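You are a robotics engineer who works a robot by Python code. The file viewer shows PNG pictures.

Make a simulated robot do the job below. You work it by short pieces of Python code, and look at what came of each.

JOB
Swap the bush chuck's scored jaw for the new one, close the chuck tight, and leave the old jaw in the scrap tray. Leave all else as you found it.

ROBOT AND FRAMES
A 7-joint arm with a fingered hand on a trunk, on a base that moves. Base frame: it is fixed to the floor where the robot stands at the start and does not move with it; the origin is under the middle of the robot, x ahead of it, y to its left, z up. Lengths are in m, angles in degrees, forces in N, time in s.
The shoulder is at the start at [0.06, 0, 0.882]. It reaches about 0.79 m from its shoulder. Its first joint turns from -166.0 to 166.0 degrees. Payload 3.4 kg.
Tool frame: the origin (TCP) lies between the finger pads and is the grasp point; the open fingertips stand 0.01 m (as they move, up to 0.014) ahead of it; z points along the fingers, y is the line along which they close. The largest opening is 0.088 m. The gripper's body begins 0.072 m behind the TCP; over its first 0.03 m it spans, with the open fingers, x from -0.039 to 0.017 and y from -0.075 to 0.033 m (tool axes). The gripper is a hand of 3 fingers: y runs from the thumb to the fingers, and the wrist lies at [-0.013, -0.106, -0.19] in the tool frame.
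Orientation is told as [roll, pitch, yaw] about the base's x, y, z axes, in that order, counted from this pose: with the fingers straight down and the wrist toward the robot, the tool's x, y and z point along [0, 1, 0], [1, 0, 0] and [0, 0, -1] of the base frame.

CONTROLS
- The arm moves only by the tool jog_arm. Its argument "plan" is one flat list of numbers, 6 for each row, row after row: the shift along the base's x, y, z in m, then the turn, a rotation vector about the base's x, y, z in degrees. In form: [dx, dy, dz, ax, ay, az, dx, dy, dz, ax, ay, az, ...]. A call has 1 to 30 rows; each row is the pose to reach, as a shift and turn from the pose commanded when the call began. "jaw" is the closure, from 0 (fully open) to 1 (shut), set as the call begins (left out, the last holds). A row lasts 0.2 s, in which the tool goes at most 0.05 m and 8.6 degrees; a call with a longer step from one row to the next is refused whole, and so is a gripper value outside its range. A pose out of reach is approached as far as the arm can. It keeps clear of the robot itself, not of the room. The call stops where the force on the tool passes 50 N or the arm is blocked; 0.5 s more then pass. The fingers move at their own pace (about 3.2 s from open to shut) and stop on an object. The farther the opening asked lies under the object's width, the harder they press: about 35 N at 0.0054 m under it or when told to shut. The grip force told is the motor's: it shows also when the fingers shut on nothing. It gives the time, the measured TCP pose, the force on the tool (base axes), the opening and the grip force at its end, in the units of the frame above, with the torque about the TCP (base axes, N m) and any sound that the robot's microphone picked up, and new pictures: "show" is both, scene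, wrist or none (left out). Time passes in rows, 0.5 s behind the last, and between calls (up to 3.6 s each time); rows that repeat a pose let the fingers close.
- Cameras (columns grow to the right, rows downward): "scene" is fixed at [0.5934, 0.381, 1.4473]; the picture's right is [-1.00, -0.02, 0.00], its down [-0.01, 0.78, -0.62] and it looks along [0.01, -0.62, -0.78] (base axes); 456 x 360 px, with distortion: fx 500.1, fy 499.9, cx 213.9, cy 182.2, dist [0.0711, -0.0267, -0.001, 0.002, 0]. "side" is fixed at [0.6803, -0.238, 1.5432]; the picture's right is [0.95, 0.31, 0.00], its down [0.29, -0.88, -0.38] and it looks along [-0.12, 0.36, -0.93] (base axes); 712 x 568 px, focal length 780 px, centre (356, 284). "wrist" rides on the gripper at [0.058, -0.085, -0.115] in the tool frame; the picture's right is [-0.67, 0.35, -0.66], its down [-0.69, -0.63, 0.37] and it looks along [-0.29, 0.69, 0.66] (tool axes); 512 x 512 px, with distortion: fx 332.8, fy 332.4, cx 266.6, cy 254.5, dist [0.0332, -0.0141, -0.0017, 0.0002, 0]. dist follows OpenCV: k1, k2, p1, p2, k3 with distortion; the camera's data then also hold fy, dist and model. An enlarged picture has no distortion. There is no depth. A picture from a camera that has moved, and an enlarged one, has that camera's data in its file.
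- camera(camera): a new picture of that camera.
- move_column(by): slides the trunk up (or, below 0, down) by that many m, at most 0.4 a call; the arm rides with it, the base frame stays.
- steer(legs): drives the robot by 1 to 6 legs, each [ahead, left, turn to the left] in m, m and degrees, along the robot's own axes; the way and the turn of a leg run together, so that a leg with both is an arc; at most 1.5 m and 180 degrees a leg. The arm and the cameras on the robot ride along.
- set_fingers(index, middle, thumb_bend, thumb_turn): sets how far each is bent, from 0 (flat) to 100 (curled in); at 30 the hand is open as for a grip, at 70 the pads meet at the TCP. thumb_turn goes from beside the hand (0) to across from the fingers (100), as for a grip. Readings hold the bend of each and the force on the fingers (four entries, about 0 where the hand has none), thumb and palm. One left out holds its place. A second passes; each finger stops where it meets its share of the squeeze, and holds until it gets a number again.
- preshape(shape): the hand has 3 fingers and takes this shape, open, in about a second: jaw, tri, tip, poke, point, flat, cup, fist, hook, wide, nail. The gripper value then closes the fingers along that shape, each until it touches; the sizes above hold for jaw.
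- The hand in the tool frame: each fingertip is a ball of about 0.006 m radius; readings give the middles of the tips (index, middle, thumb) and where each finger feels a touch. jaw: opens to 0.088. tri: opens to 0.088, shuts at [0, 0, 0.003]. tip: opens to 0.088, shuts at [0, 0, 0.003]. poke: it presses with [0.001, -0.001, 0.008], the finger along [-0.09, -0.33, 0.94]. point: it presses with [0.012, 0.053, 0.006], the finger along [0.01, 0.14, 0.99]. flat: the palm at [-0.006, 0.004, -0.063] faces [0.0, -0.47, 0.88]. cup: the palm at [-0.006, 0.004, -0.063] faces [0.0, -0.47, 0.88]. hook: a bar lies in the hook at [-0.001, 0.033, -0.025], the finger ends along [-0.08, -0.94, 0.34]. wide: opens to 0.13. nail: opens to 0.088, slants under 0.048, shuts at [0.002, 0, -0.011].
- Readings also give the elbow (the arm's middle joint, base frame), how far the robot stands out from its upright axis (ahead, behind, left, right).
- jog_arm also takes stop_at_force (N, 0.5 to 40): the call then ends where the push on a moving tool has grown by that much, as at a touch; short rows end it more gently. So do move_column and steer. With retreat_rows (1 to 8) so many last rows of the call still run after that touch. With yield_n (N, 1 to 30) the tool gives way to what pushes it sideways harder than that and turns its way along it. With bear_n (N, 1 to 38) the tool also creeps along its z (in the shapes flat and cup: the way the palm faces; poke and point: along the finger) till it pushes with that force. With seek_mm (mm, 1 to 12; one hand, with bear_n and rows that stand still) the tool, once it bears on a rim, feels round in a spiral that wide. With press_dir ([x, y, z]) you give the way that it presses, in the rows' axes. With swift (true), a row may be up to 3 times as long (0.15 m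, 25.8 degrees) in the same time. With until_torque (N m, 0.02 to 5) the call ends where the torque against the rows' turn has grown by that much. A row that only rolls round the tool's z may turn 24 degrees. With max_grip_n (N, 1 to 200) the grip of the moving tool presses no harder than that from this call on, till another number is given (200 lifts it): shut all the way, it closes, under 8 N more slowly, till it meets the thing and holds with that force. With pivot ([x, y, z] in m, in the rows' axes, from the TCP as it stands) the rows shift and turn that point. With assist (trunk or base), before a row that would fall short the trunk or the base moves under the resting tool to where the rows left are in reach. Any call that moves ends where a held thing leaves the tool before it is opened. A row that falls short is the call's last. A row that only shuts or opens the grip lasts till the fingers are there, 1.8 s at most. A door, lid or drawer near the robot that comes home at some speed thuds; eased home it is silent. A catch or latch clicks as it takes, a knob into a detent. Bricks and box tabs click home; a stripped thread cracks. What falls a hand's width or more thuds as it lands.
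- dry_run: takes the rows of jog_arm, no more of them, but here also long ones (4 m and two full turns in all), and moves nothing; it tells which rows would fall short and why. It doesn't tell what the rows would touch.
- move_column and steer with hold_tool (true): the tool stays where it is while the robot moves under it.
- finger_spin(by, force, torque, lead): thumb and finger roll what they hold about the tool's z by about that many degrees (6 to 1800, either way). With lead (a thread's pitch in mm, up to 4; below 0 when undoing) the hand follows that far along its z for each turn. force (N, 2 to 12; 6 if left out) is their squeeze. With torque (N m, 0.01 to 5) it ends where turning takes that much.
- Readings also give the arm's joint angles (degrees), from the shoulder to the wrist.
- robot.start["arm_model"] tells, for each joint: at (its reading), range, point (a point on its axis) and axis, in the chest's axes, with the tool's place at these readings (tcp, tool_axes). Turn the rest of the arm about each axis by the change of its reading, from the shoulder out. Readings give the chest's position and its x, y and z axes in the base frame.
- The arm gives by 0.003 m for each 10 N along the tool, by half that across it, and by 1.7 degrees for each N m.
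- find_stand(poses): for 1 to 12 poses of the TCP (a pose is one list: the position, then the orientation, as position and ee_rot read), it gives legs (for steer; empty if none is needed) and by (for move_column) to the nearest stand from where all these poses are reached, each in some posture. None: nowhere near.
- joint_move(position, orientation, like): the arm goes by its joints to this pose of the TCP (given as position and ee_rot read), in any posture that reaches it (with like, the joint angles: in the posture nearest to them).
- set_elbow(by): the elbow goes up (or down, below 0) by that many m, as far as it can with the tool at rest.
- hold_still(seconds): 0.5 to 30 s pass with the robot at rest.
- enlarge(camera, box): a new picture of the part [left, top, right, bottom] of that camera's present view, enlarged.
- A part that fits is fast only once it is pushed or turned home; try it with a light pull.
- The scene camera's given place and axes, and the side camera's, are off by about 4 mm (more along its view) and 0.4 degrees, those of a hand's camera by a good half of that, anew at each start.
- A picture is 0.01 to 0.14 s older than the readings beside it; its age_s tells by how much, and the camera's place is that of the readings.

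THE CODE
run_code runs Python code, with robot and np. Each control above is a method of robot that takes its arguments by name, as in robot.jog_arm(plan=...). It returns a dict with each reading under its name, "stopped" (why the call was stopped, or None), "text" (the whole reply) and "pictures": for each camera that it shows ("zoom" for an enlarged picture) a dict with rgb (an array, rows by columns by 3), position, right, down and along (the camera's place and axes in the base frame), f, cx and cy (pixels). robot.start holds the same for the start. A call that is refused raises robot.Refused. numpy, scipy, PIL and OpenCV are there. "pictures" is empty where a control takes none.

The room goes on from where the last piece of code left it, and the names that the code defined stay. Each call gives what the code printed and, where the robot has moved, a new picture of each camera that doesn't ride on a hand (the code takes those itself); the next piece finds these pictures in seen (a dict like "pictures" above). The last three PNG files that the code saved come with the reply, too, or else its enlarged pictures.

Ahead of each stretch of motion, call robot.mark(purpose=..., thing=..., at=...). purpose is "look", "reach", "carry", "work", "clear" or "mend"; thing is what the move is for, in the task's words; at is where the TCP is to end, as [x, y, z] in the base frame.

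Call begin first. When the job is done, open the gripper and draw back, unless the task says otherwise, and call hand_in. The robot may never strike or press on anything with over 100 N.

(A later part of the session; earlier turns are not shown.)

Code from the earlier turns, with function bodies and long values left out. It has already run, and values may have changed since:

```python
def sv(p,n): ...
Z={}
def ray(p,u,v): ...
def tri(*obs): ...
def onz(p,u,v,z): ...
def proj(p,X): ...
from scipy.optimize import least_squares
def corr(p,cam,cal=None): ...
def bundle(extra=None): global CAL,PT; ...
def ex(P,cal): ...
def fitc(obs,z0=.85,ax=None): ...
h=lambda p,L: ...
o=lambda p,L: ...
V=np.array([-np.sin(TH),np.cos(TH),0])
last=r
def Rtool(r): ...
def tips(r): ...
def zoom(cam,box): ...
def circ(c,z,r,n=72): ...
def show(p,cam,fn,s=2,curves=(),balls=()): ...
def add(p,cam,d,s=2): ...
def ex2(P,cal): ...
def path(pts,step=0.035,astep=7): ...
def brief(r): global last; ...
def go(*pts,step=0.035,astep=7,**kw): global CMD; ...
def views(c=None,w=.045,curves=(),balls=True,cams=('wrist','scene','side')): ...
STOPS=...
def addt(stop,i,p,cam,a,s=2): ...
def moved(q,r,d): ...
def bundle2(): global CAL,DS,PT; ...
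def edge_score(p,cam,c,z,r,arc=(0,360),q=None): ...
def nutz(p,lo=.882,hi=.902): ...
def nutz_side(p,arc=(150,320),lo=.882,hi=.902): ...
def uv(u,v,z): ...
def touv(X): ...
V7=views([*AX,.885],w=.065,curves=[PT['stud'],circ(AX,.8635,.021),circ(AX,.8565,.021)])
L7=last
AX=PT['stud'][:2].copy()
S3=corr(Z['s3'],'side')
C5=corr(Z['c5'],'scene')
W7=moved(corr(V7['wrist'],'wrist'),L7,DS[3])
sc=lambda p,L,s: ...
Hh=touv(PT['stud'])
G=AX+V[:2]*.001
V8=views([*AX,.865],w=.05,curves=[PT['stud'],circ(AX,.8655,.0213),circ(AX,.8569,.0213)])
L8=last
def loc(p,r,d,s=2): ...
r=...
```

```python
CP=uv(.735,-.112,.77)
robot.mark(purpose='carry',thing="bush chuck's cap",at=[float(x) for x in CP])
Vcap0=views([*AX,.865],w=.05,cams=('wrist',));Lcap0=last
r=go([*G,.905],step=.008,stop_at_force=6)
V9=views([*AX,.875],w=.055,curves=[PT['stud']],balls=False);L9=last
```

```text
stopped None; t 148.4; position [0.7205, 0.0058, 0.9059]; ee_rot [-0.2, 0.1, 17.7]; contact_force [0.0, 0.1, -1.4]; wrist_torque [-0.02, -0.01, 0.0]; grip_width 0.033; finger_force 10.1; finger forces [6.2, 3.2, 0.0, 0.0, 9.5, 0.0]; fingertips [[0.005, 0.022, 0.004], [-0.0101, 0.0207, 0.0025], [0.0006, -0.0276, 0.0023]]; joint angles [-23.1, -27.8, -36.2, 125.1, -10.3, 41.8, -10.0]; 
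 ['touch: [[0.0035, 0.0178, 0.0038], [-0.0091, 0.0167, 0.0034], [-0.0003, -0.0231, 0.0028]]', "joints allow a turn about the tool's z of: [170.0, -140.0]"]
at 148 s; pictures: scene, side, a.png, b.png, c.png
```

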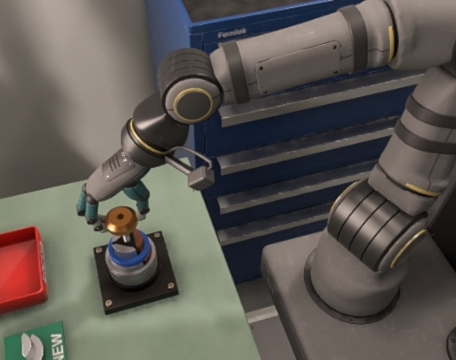

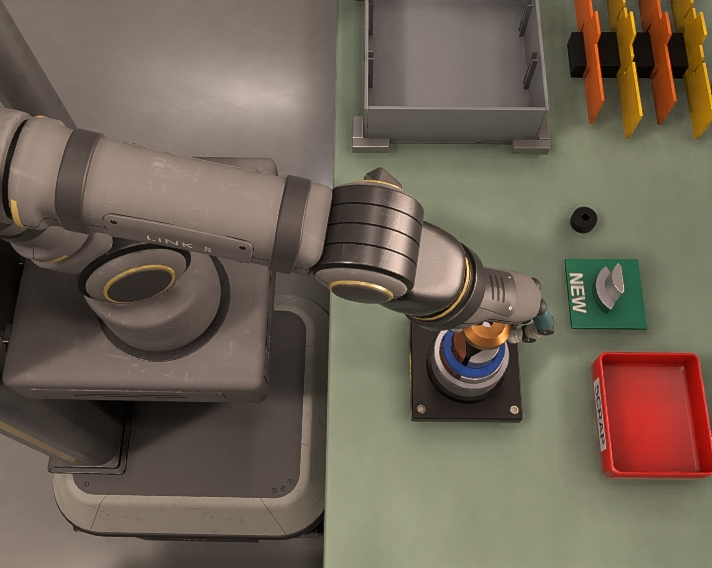

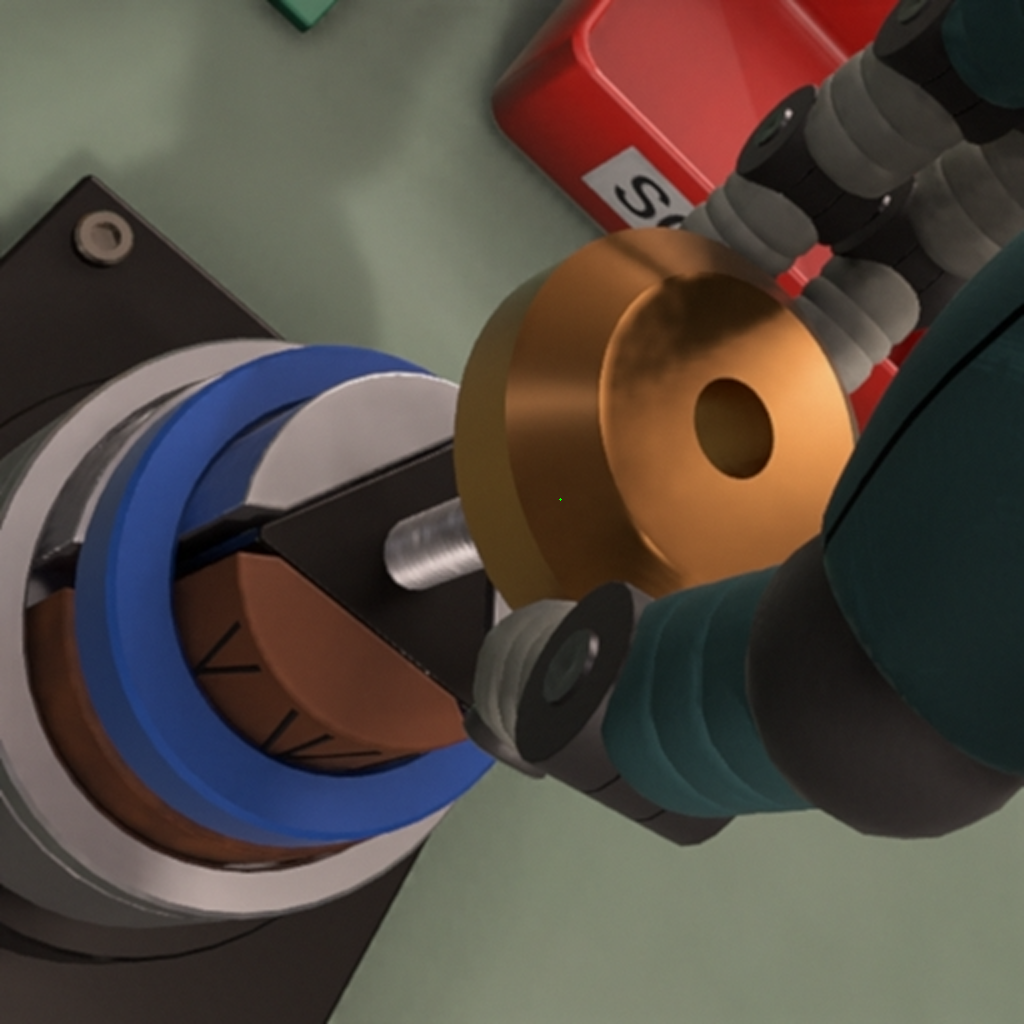

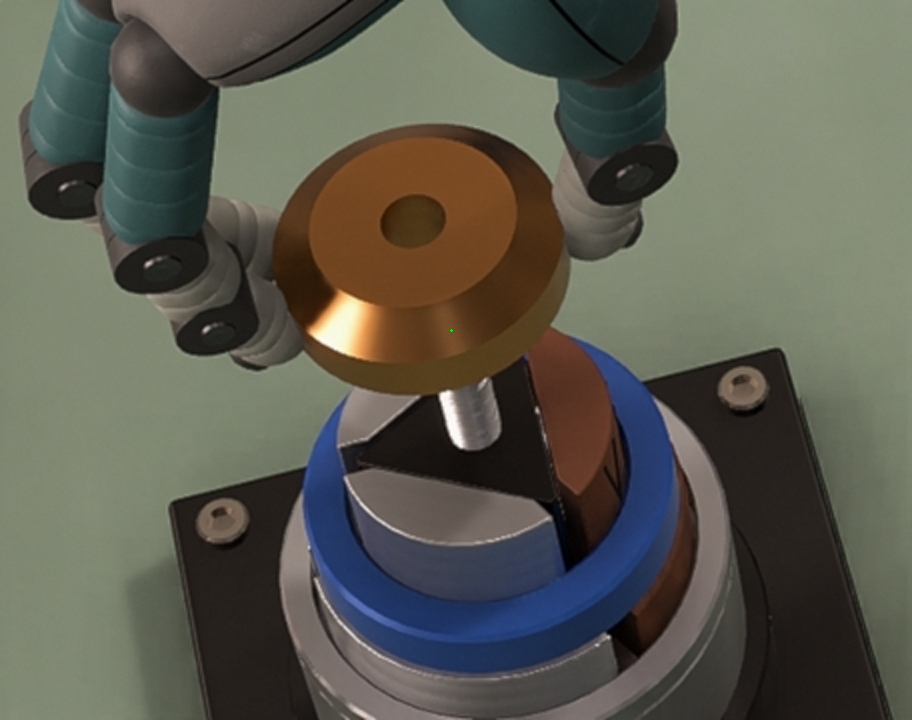

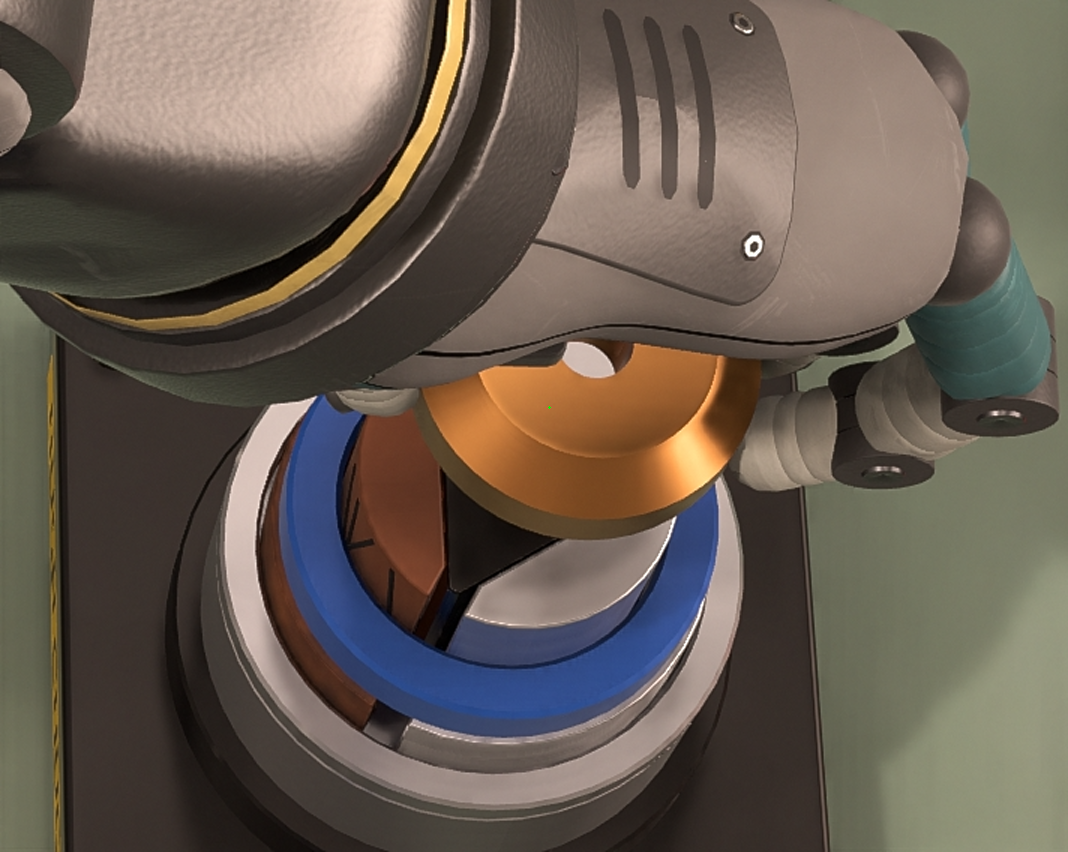

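```python
r=go([*(G*.5+CP[:2]*.5),.905],[*(G*.1+CP[:2]*.9),.87],[*CP[:2],.82],[*CP[:2],.79],[*CP[:2],.779])
r=go([*CP[:2],.766],step=.002,stop_at_force=2.5)
V10=views(w=.045,balls=False)
```

```text
stopped None; t 150.5; position [0.7349, 0.115, 0.7784]; ee_rot [0.2, -0.3, 17.7]; contact_force [0.3, 0.8, -1.1]; wrist_torque [0.04, -0.03, -0.01]; grip_width 0.033; finger_force 9.9; finger forces [6.4, 3.0, 0.0, 0.0, 9.7, 0.1]; fingertips [[0.005, 0.022, 0.004], [-0.0101, 0.0207, 0.0025], [0.0006, -0.0276, 0.0023]]; joint angles [-24.9, -4.7, -25.0, 135.1, -5.5, 12.0, 4.1]; 
 ['touch: [[0.0041, 0.0182, 0.0043], [-0.0087, 0.0167, 0.0028], [0.0002, -0.0233, 0.0033]]', "joints allow a turn about the tool's z of: [0.0, 0.0]"]
stopped stopped in row 7: the force on the tool changed by as much as was asked; the commanded pose now lies on the row's line, as far along as the tool got; t 152.6; position [0.7331, 0.1138, 0.7706]; ee_rot [0.2, -0.2, 17.7]; contact_force [0.1, 0.6, -2.2]; wrist_torque [0.02, -0.03, 0.01]; grip_width 0.033; finger_force 10.3; finger forces [6.4, 3.2, 0.0, 0.0, 9.6, 0.0]; fingertips [[0.005, 0.022, 0.004], [-0.0101, 0.0207, 0.0025], [0.0006, -0.0276, 0.0023]]; joint angles [-25.4, -3.6, -25.8, 135.7, -3.7, 10.5, 2.3]; 
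 ['touch: [[0.004, 0.017, 0.0043], [-0.0093, 0.0171, 0.0036], [0.0004, -0.0228, 0.0036]]', "joints allow a turn about the tool's z of: [0.0, 0.0]", "stopped in row 7: the force on the tool changed by as much as was asked; the commanded pose now lies on the row's line, as far along as the tool got"]
at 153 s; pictures: scene, side, a.png, b.png, c.png
```

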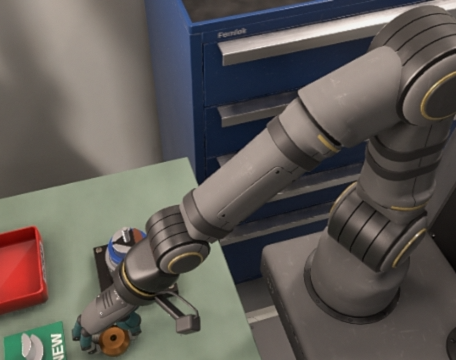

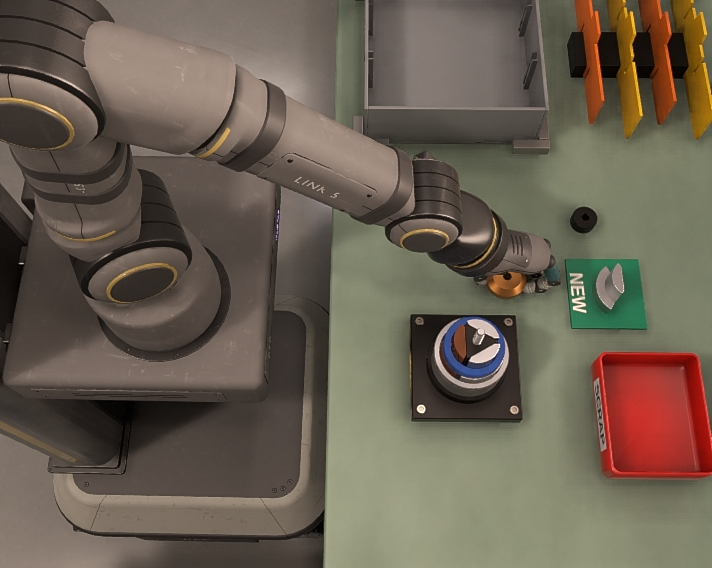

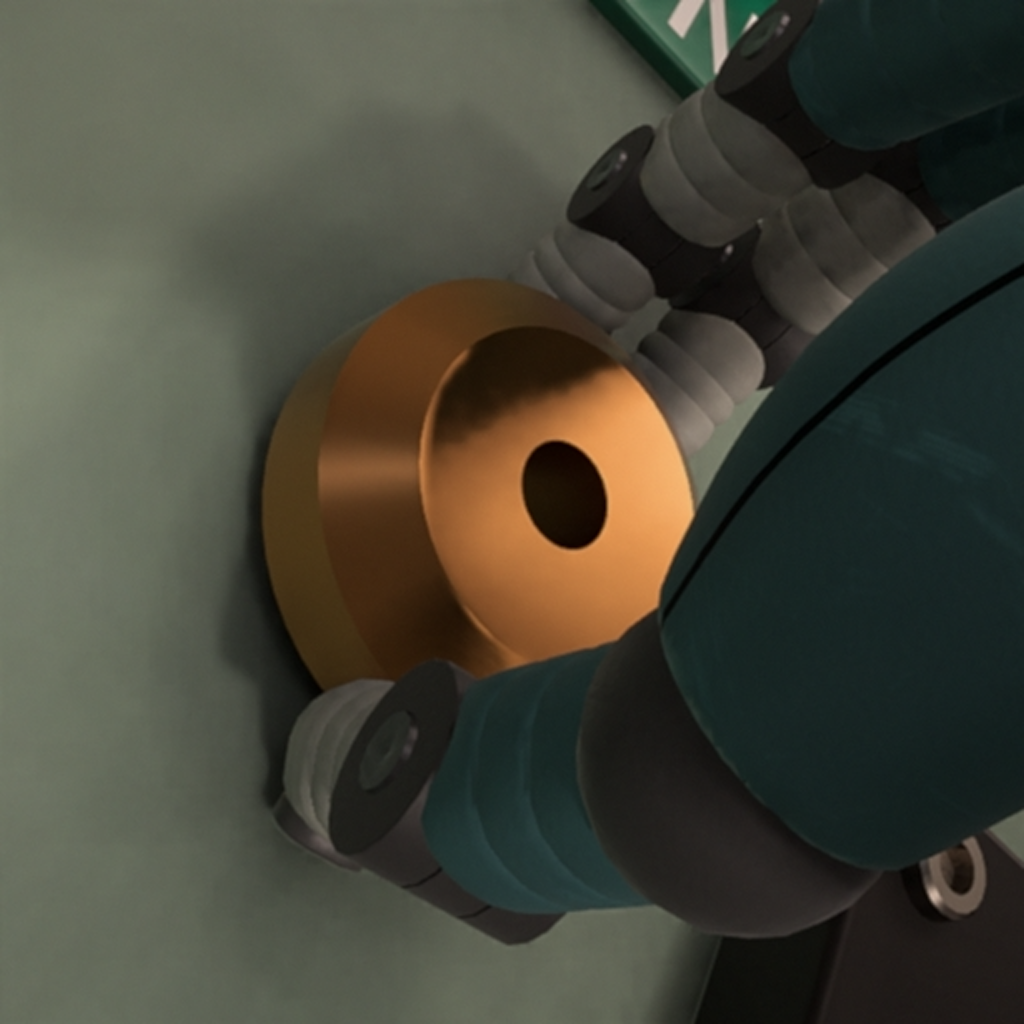

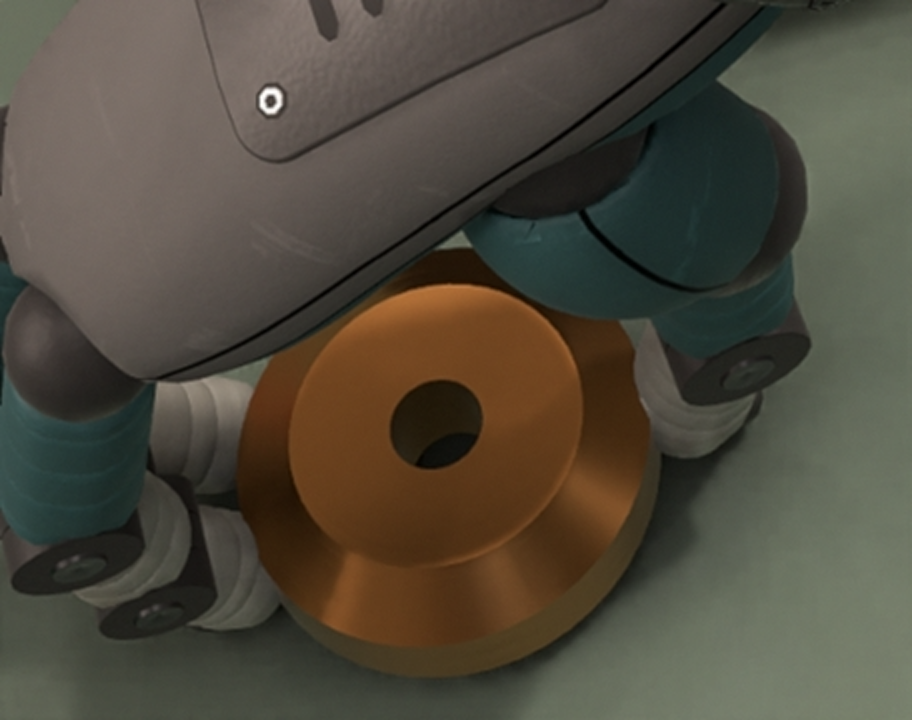

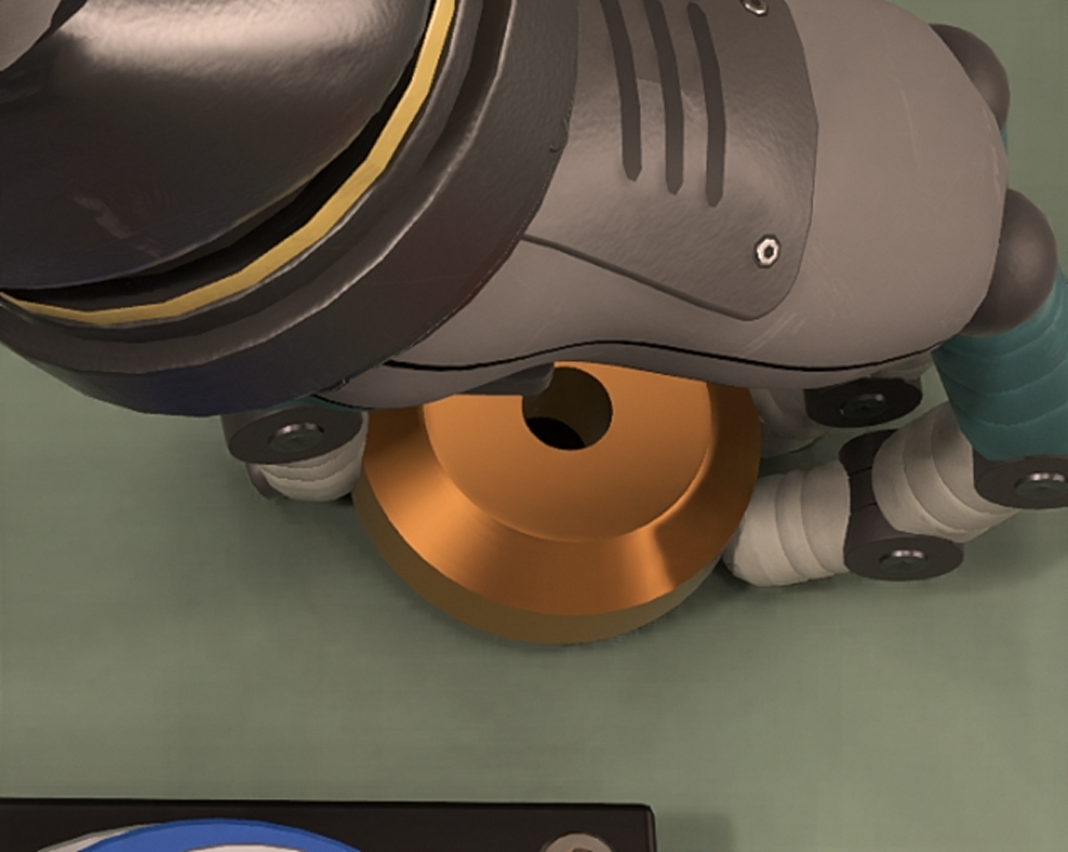

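```python
print('cap hole',tri((corr(V10['scene'],'scene'),436/2-.25,424/2-.25),(corr(V10['side'],'side'),567.5/1.5-.17,407/1.5-.17)))
Z['s5']=zoom('side',[420,308,526,402]);show(Z['s5'],'side','a.png',2)
```

```text
cap hole (array([0.7347, 0.1145, 0.7765]), [array([0.1, 0. , 0. ]), array([-0.1, -0. , -0. ])])
at 153 s; pictures: a.png
```

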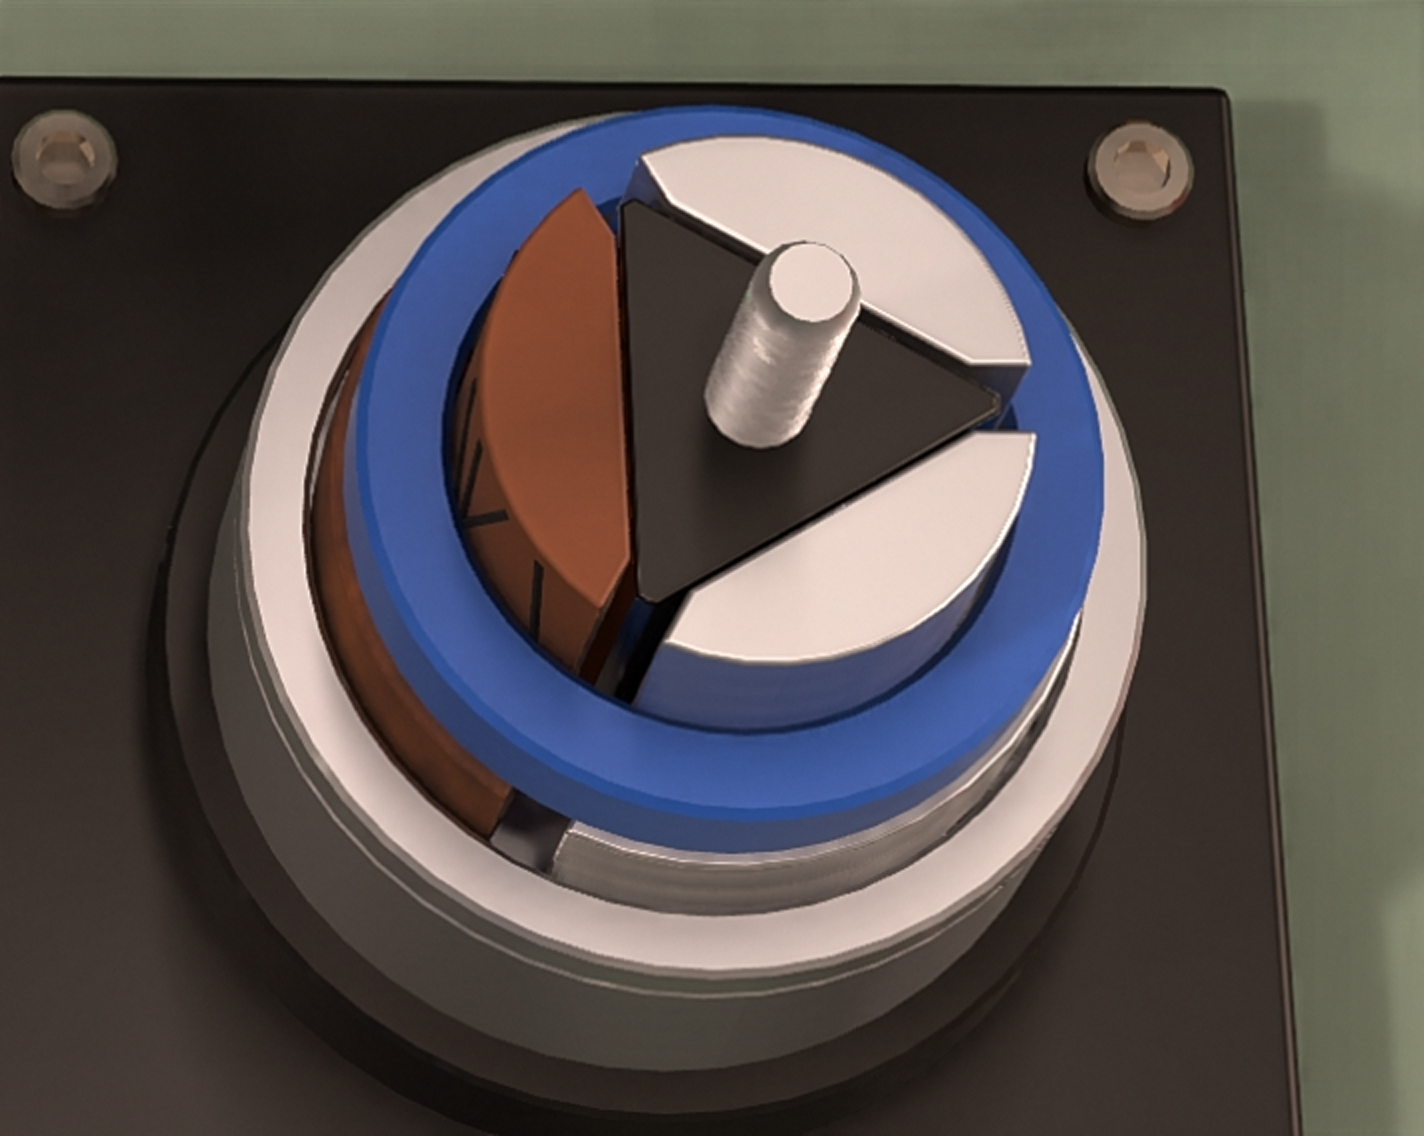

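```python
CMD=np.array([*CP[:2],.7703])
robot.mark(purpose='clear',thing="bush chuck's cap",at=[*map(float,CP[:2]),.80])
r=go(CMD-[0,0,.0005],jaw=0.38)
robot.mark(purpose='reach',thing="bush chuck's ring",at=[*map(float,G),.841])
r=go([*CP[:2],.795],[*CP[:2],.85],[*(CP[:2]*.8+G*.2),.89],[*(CP[:2]*.4+G*.6),.90],[*G,.89],[*G,.87],[*G,.855],[*G,.8412],jaw=0.16)
V11=views([*AX,.845],w=.058,curves=[PT['stud'],circ(AX,.8412,.0221),circ(AX,.832,.0292)]);L11=last
```

```text
stopped None; t 154.0; position [0.7331, 0.1134, 0.7703]; ee_rot [0.2, -0.3, 17.7]; contact_force [0.2, 0.3, 0.6]; wrist_torque [-0.01, -0.02, -0.03]; grip_width 0.0579; finger_force 0.1; finger forces [0.0, 0.4, 0.1, 0.1, 0.1, 0.0]; fingertips [[0.0051, 0.0343, 0.0034], [-0.0086, 0.0342, 0.0025], [-0.0001, -0.0336, 0.0033]]; joint angles [-25.5, -3.6, -25.9, 135.8, -3.4, 10.3, 2.0]; 
 ['touch: [-, [-0.007, 0.0355, 0.0097], -]', "joints allow a turn about the tool's z of: [0.0, 0.0]"]
stopped None; t 157.0; position [0.7191, 0.005, 0.8419]; ee_rot [0.3, -0.2, 17.7]; contact_force [-0.5, 0.6, -0.2]; wrist_torque [0.0, -0.01, 0.03]; grip_width 0.0754; finger_force 0.1; finger forces [0.0, 0.0, 0.0, 0.0, 0.0, 0.0]; fingertips [[0.0045, 0.0419, 0.0038], [-0.0095, 0.0434, 0.0024], [0.0004, -0.0428, 0.0028]]; joint angles [-22.6, -23.9, -40.3, 134.3, -5.9, 29.0, -16.0]; 
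 ["joints allow a turn about the tool's z of: [180.0, -190.0]"]
at 157 s; pictures: scene, side, a.png, b.png, c.png
```

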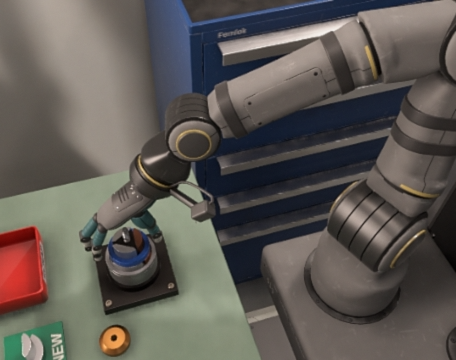

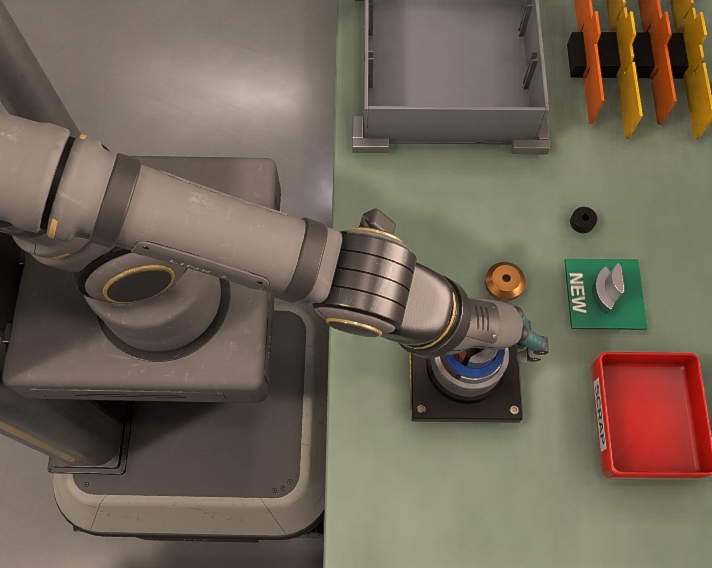

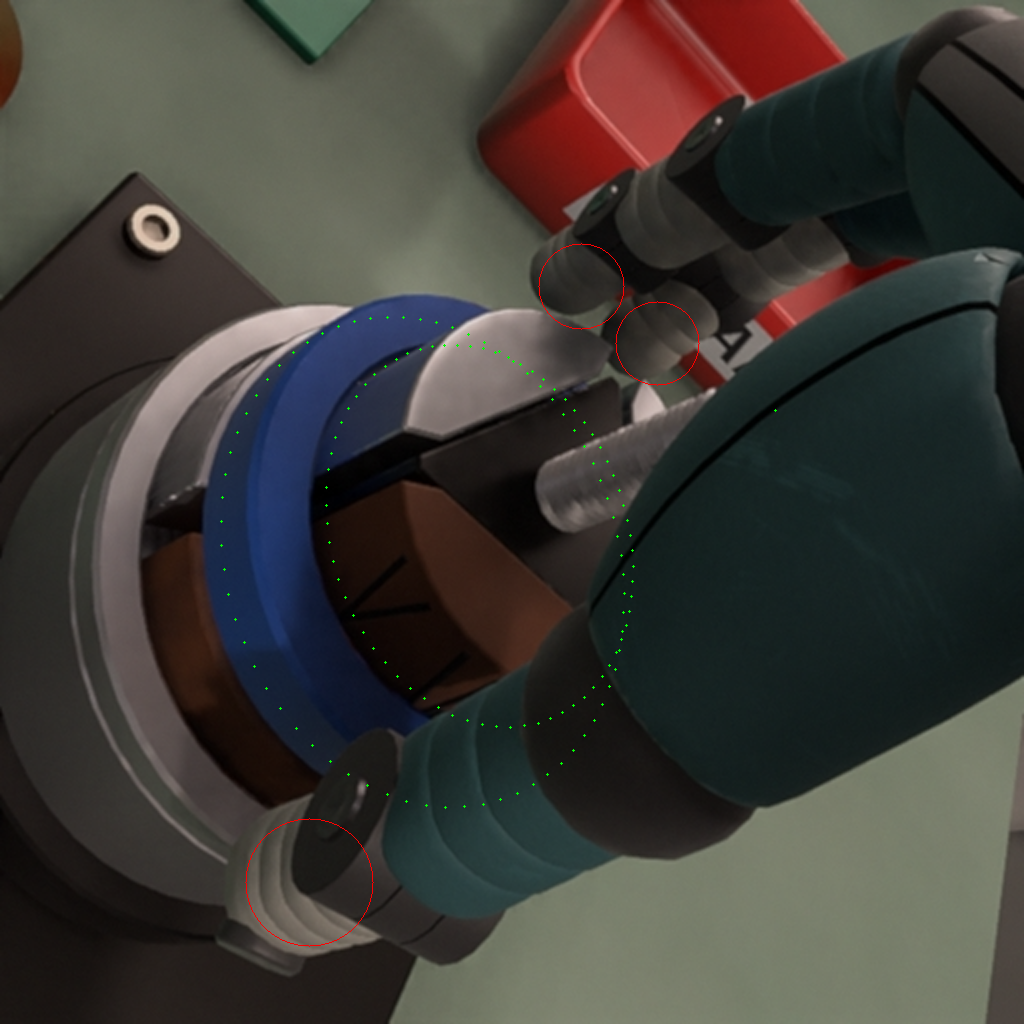

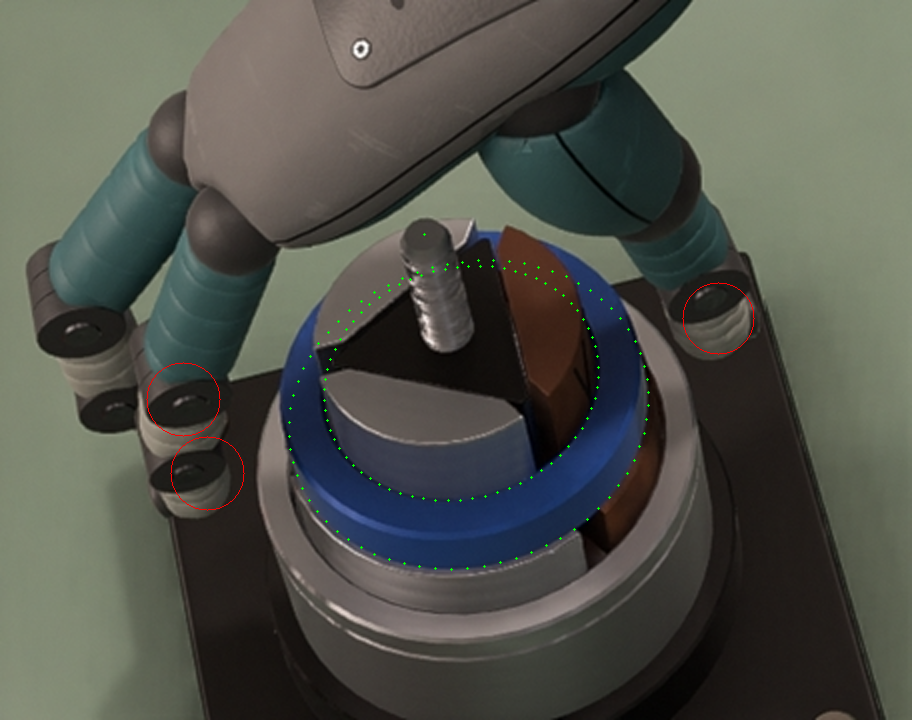

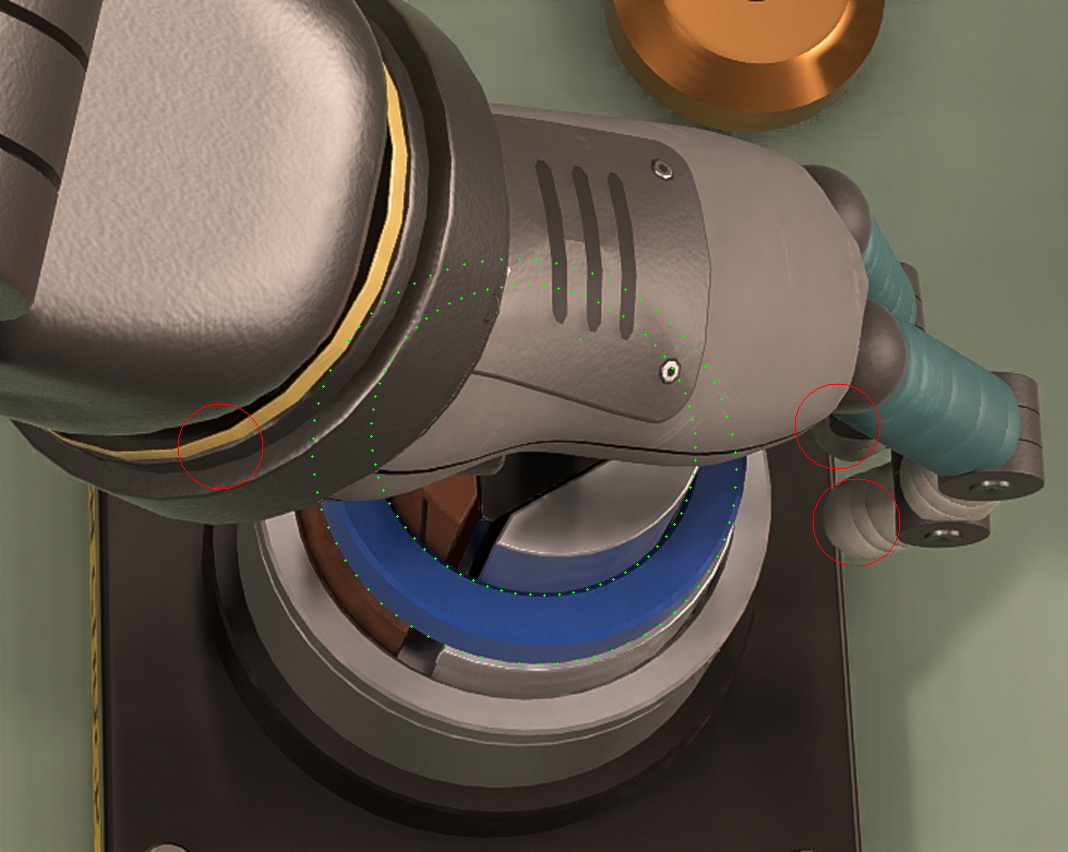

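```python
CMD,_=loc(V11['wrist'],L11,{'sTR':(154,229),'cTR':(136,172),'gBL':(313,60)})
r=go([*G,.8408],jaw=1,max_grip_n=8)
V12=views([*AX,.845],w=.05,balls=False,cams=('wrist','scene'));L12=last
```

```text
true TCP [0.7194 0.0044 0.8436] uv rel axis [ 0.0004 -0.002   0.8436] d [ 0.0003 -0.0006  0.0017] [ 0.0102 -0.056  -0.0505]
stopped None; t 157.8; position [0.7182, 0.0079, 0.8391]; ee_rot [0.2, -0.3, 17.7]; contact_force [1.0, 0.1, -0.2]; wrist_torque [0.01, 0.0, 0.0]; grip_width 0.0626; finger_force 0.0; finger forces [0.0, 0.0, 0.0, 0.1, 0.1, 0.0]; fingertips [[0.0051, 0.0362, 0.0045], [-0.0093, 0.0345, 0.0037], [-0.0002, -0.0375, 0.0033]]; joint angles [-22.3, -23.9, -39.6, 135.1, -6.1, 28.2, -15.4]; 
 ["joints allow a turn about the tool's z of: [180.0, -190.0]"]
at 158 s; pictures: scene, side, a.png, b.png
```

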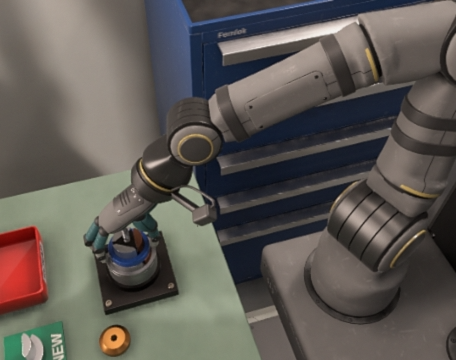

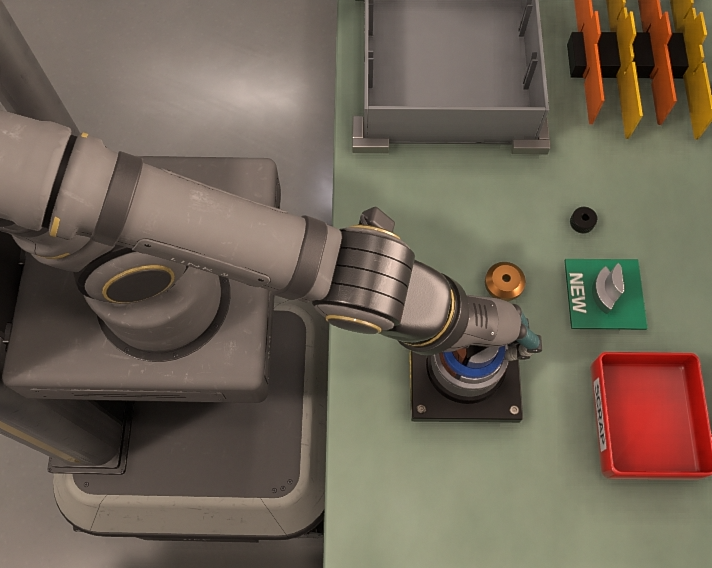

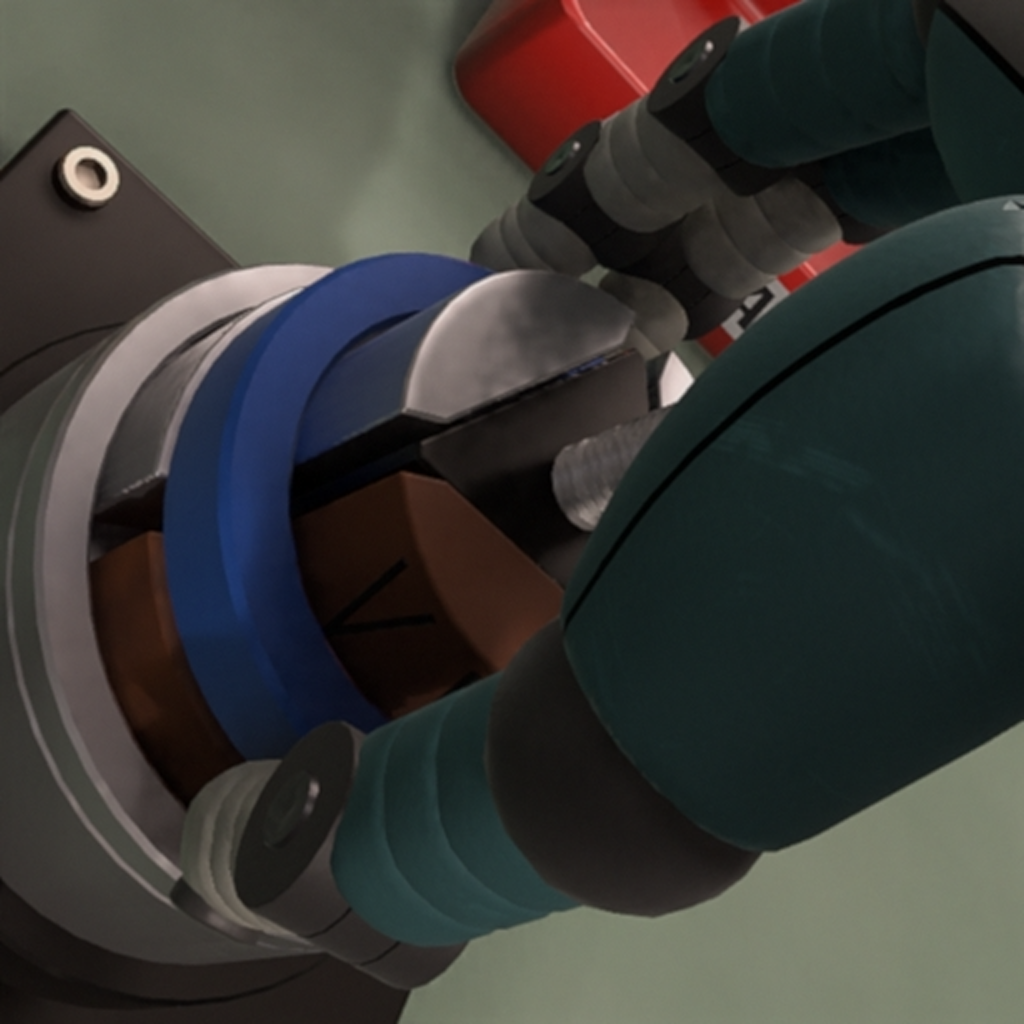

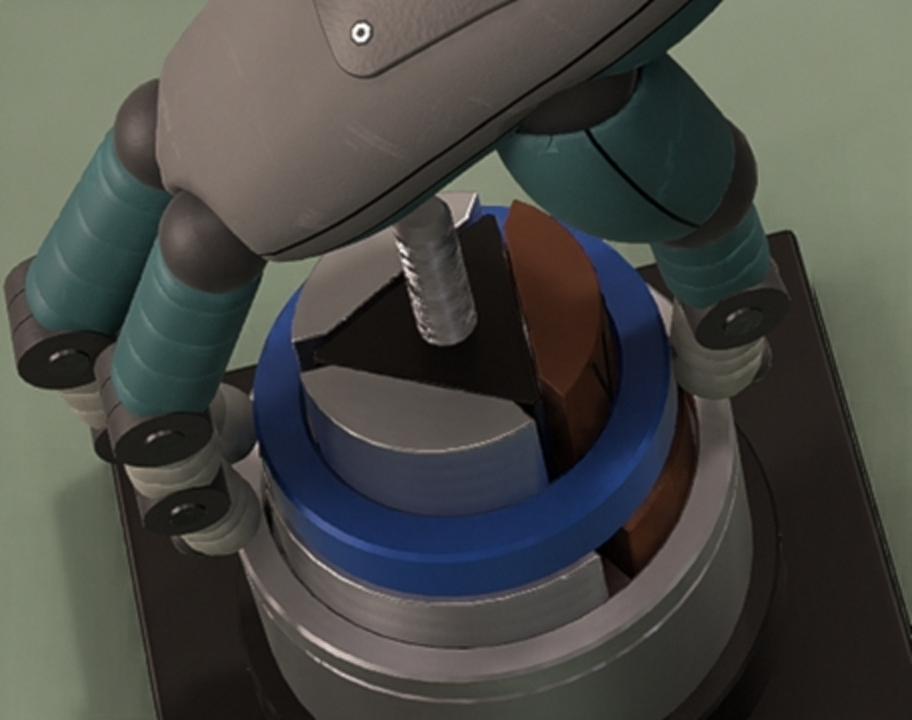

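```python
r=robot.hold_still(seconds=0.8);brief(r)
RP=uv(.735,-.04,.77)
if r['finger_force']>4:
    robot.mark(purpose='carry',thing="bush chuck's ring",at=[float(x) for x in RP])
    r=go([*G,.853],step=.004,stop_at_force=5)
    V13=views([*AX,.845],w=.05,balls=False,cams=('wrist','scene'));L13=last
```

```text
stopped None; t 158.8; position [0.7183, 0.008, 0.839]; ee_rot [0.2, -0.3, 17.7]; contact_force [1.7, 0.1, -0.5]; wrist_torque [0.01, -0.02, 0.02]; grip_width 0.0544; finger_force 7.9; finger forces [2.7, 1.8, 0.1, 0.1, 3.9, 0.0]; fingertips [[0.0061, 0.0298, 0.0032], [-0.0093, 0.031, 0.0033], [-0.0007, -0.0356, 0.0026]]; joint angles [-22.4, -23.9, -39.6, 135.1, -6.1, 28.2, -15.4]; 
 ['mean force: [0.65, 0.23, 0.19]', 'touch: [[0.0039, 0.0263, 0.004], [-0.0082, 0.0271, 0.0034], [0.0004, -0.0316, 0.0027]]']
stopped None; t 160.1; position [0.7175, 0.0076, 0.8503]; ee_rot [0.2, -0.3, 17.6]; contact_force [-0.3, 0.5, -0.8]; wrist_torque [0.0, -0.01, 0.0]; grip_width 0.0531; finger_force 8.7; finger forces [3.7, 2.9, 0.0, 0.0, 7.0, 0.1]; fingertips [[0.0058, 0.0293, 0.0044], [-0.011, 0.0299, 0.0031], [-0.0007, -0.0356, 0.0026]]; joint angles [-21.5, -24.7, -38.1, 133.7, -6.6, 30.6, -14.5]; 
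 ['touch: [[0.004, 0.0248, 0.004], [-0.0077, 0.026, 0.0024], [-0.0007, -0.0316, 0.003]]', "joints allow a turn about the tool's z of: [180.0, -190.0]"]
at 160 s; pictures: scene, side, a.png, b.png
```

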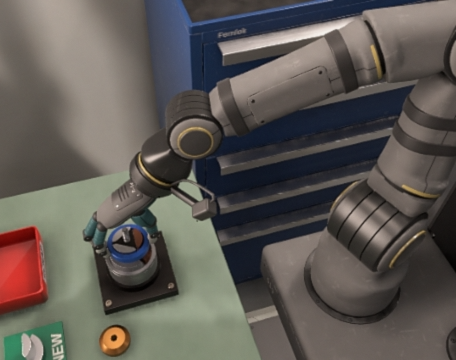

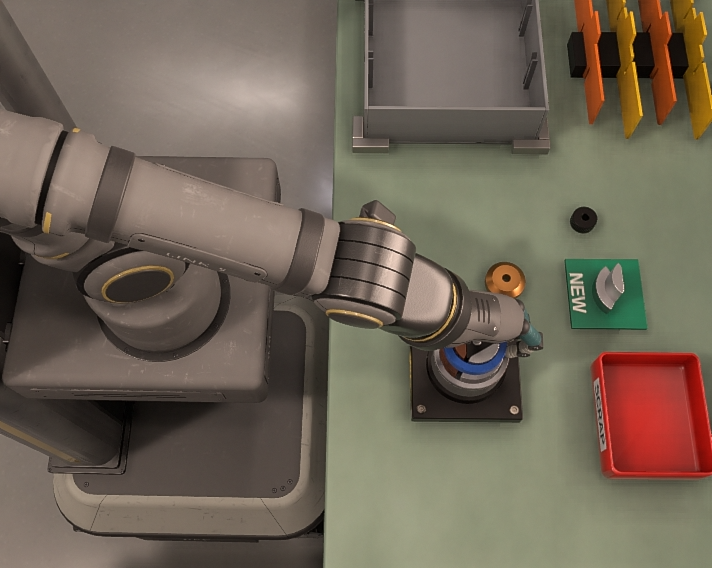

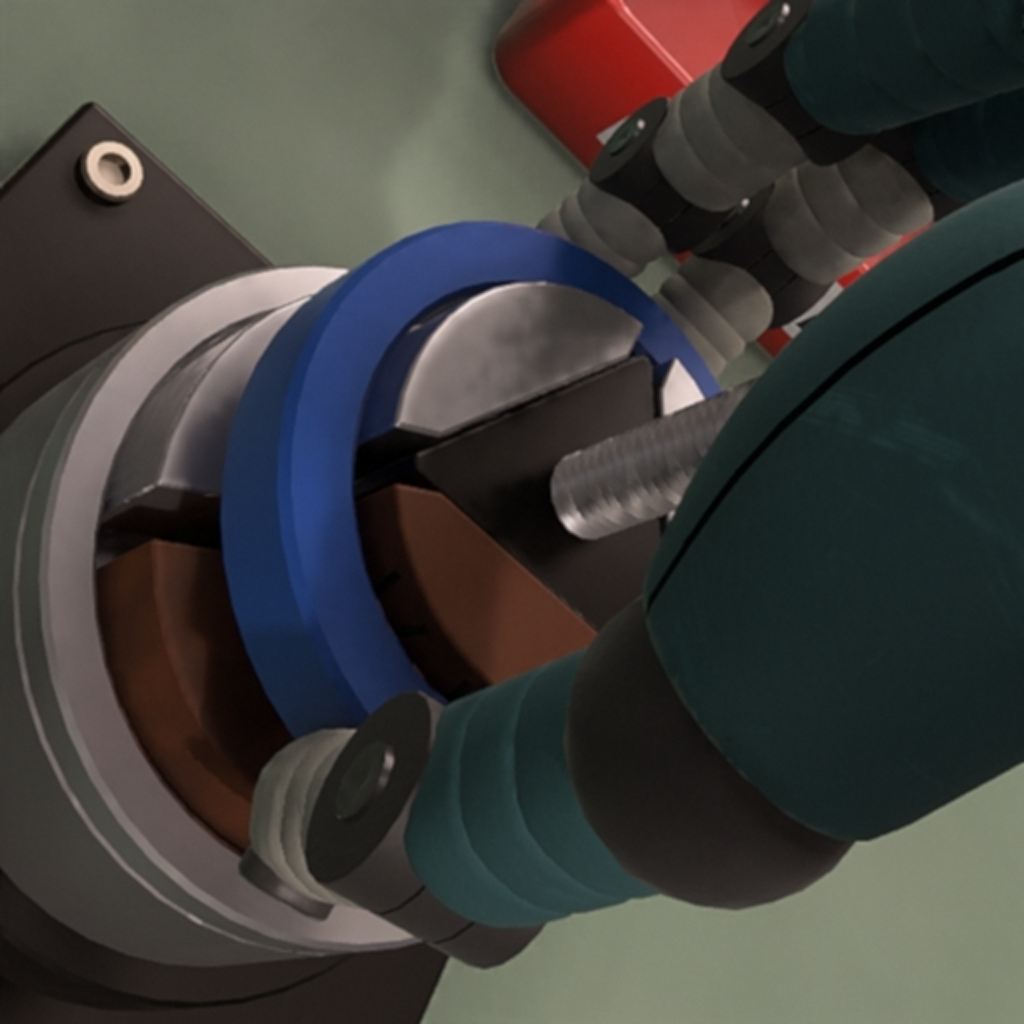

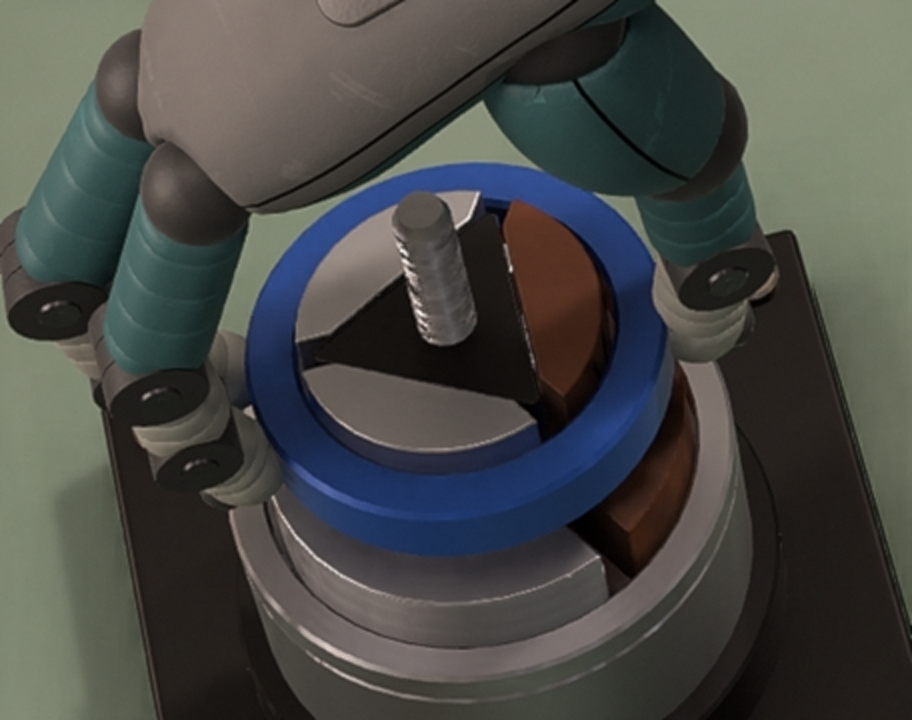

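```python
r=go([*G,.859],[*G,.865],[*G,.872],[*G,.888],[*G,.906],[*(G*.6+RP[:2]*.4),.906],[*(G*.15+RP[:2]*.85),.87],[*RP[:2],.82],[*RP[:2],.79],[*RP[:2],.779],[*RP[:2],.775])
r=go([*RP[:2],.769],step=.002,stop_at_force=2.5)
V14=views(w=.055,balls=False,cams=('wrist',))
Z['s6']=zoom('side',[420,308,526,402]);show(Z['s6'],'side','b.png',2)
```

```text
stopped None; t 163.7; position [0.7109, 0.184, 0.7721]; ee_rot [0.2, -0.2, 17.7]; contact_force [0.3, -0.2, -0.8]; wrist_torque [0.0, 0.02, 0.03]; grip_width 0.0511; finger_force 7.5; finger forces [4.1, 3.7, 0.1, 0.0, 7.5, 0.1]; fingertips [[0.0047, 0.0287, 0.0023], [-0.0091, 0.0298, 0.0036], [0.0009, -0.0352, 0.0028]]; joint angles [-14.2, -1.7, 0.3, 133.7, -35.5, 14.3, 46.2]; 
 ['touch: [[0.0043, 0.0255, 0.0024], [-0.0072, 0.0257, 0.0025], [0.0001, -0.0319, 0.0023]]', "joints allow a turn about the tool's z of: [0.0, 0.0]"]
stopped stopped in row 4: the force on the tool changed by as much as was asked; the commanded pose now lies on the row's line, as far along as the tool got; t 165.0; position [0.7125, 0.1851, 0.7702]; ee_rot [0.2, -0.3, 17.7]; contact_force [0.7, -0.2, -1.5]; wrist_torque [-0.06, -0.01, 0.0]; grip_width 0.0509; finger_force 7.8; finger forces [4.2, 3.5, 0.1, 0.0, 7.4, 0.1]; fingertips [[0.0047, 0.0287, 0.0023], [-0.0091, 0.0298, 0.0036], [0.0009, -0.0352, 0.0028]]; joint angles [-14.1, -1.4, 0.6, 133.7, -36.8, 14.1, 47.6]; 
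 ['touch: [[0.0046, 0.0254, 0.0028], [-0.0079, 0.0259, 0.0035], [-0.0002, -0.0309, 0.0028]]', "joints allow a turn about the tool's z of: [0.0, 0.0]", "stopped in row 4: the force on the tool changed by as much as was asked; the commanded pose now lies on the row's line, as far along as the tool got"]
at 165 s; pictures: scene, side, a.png, b.png
```

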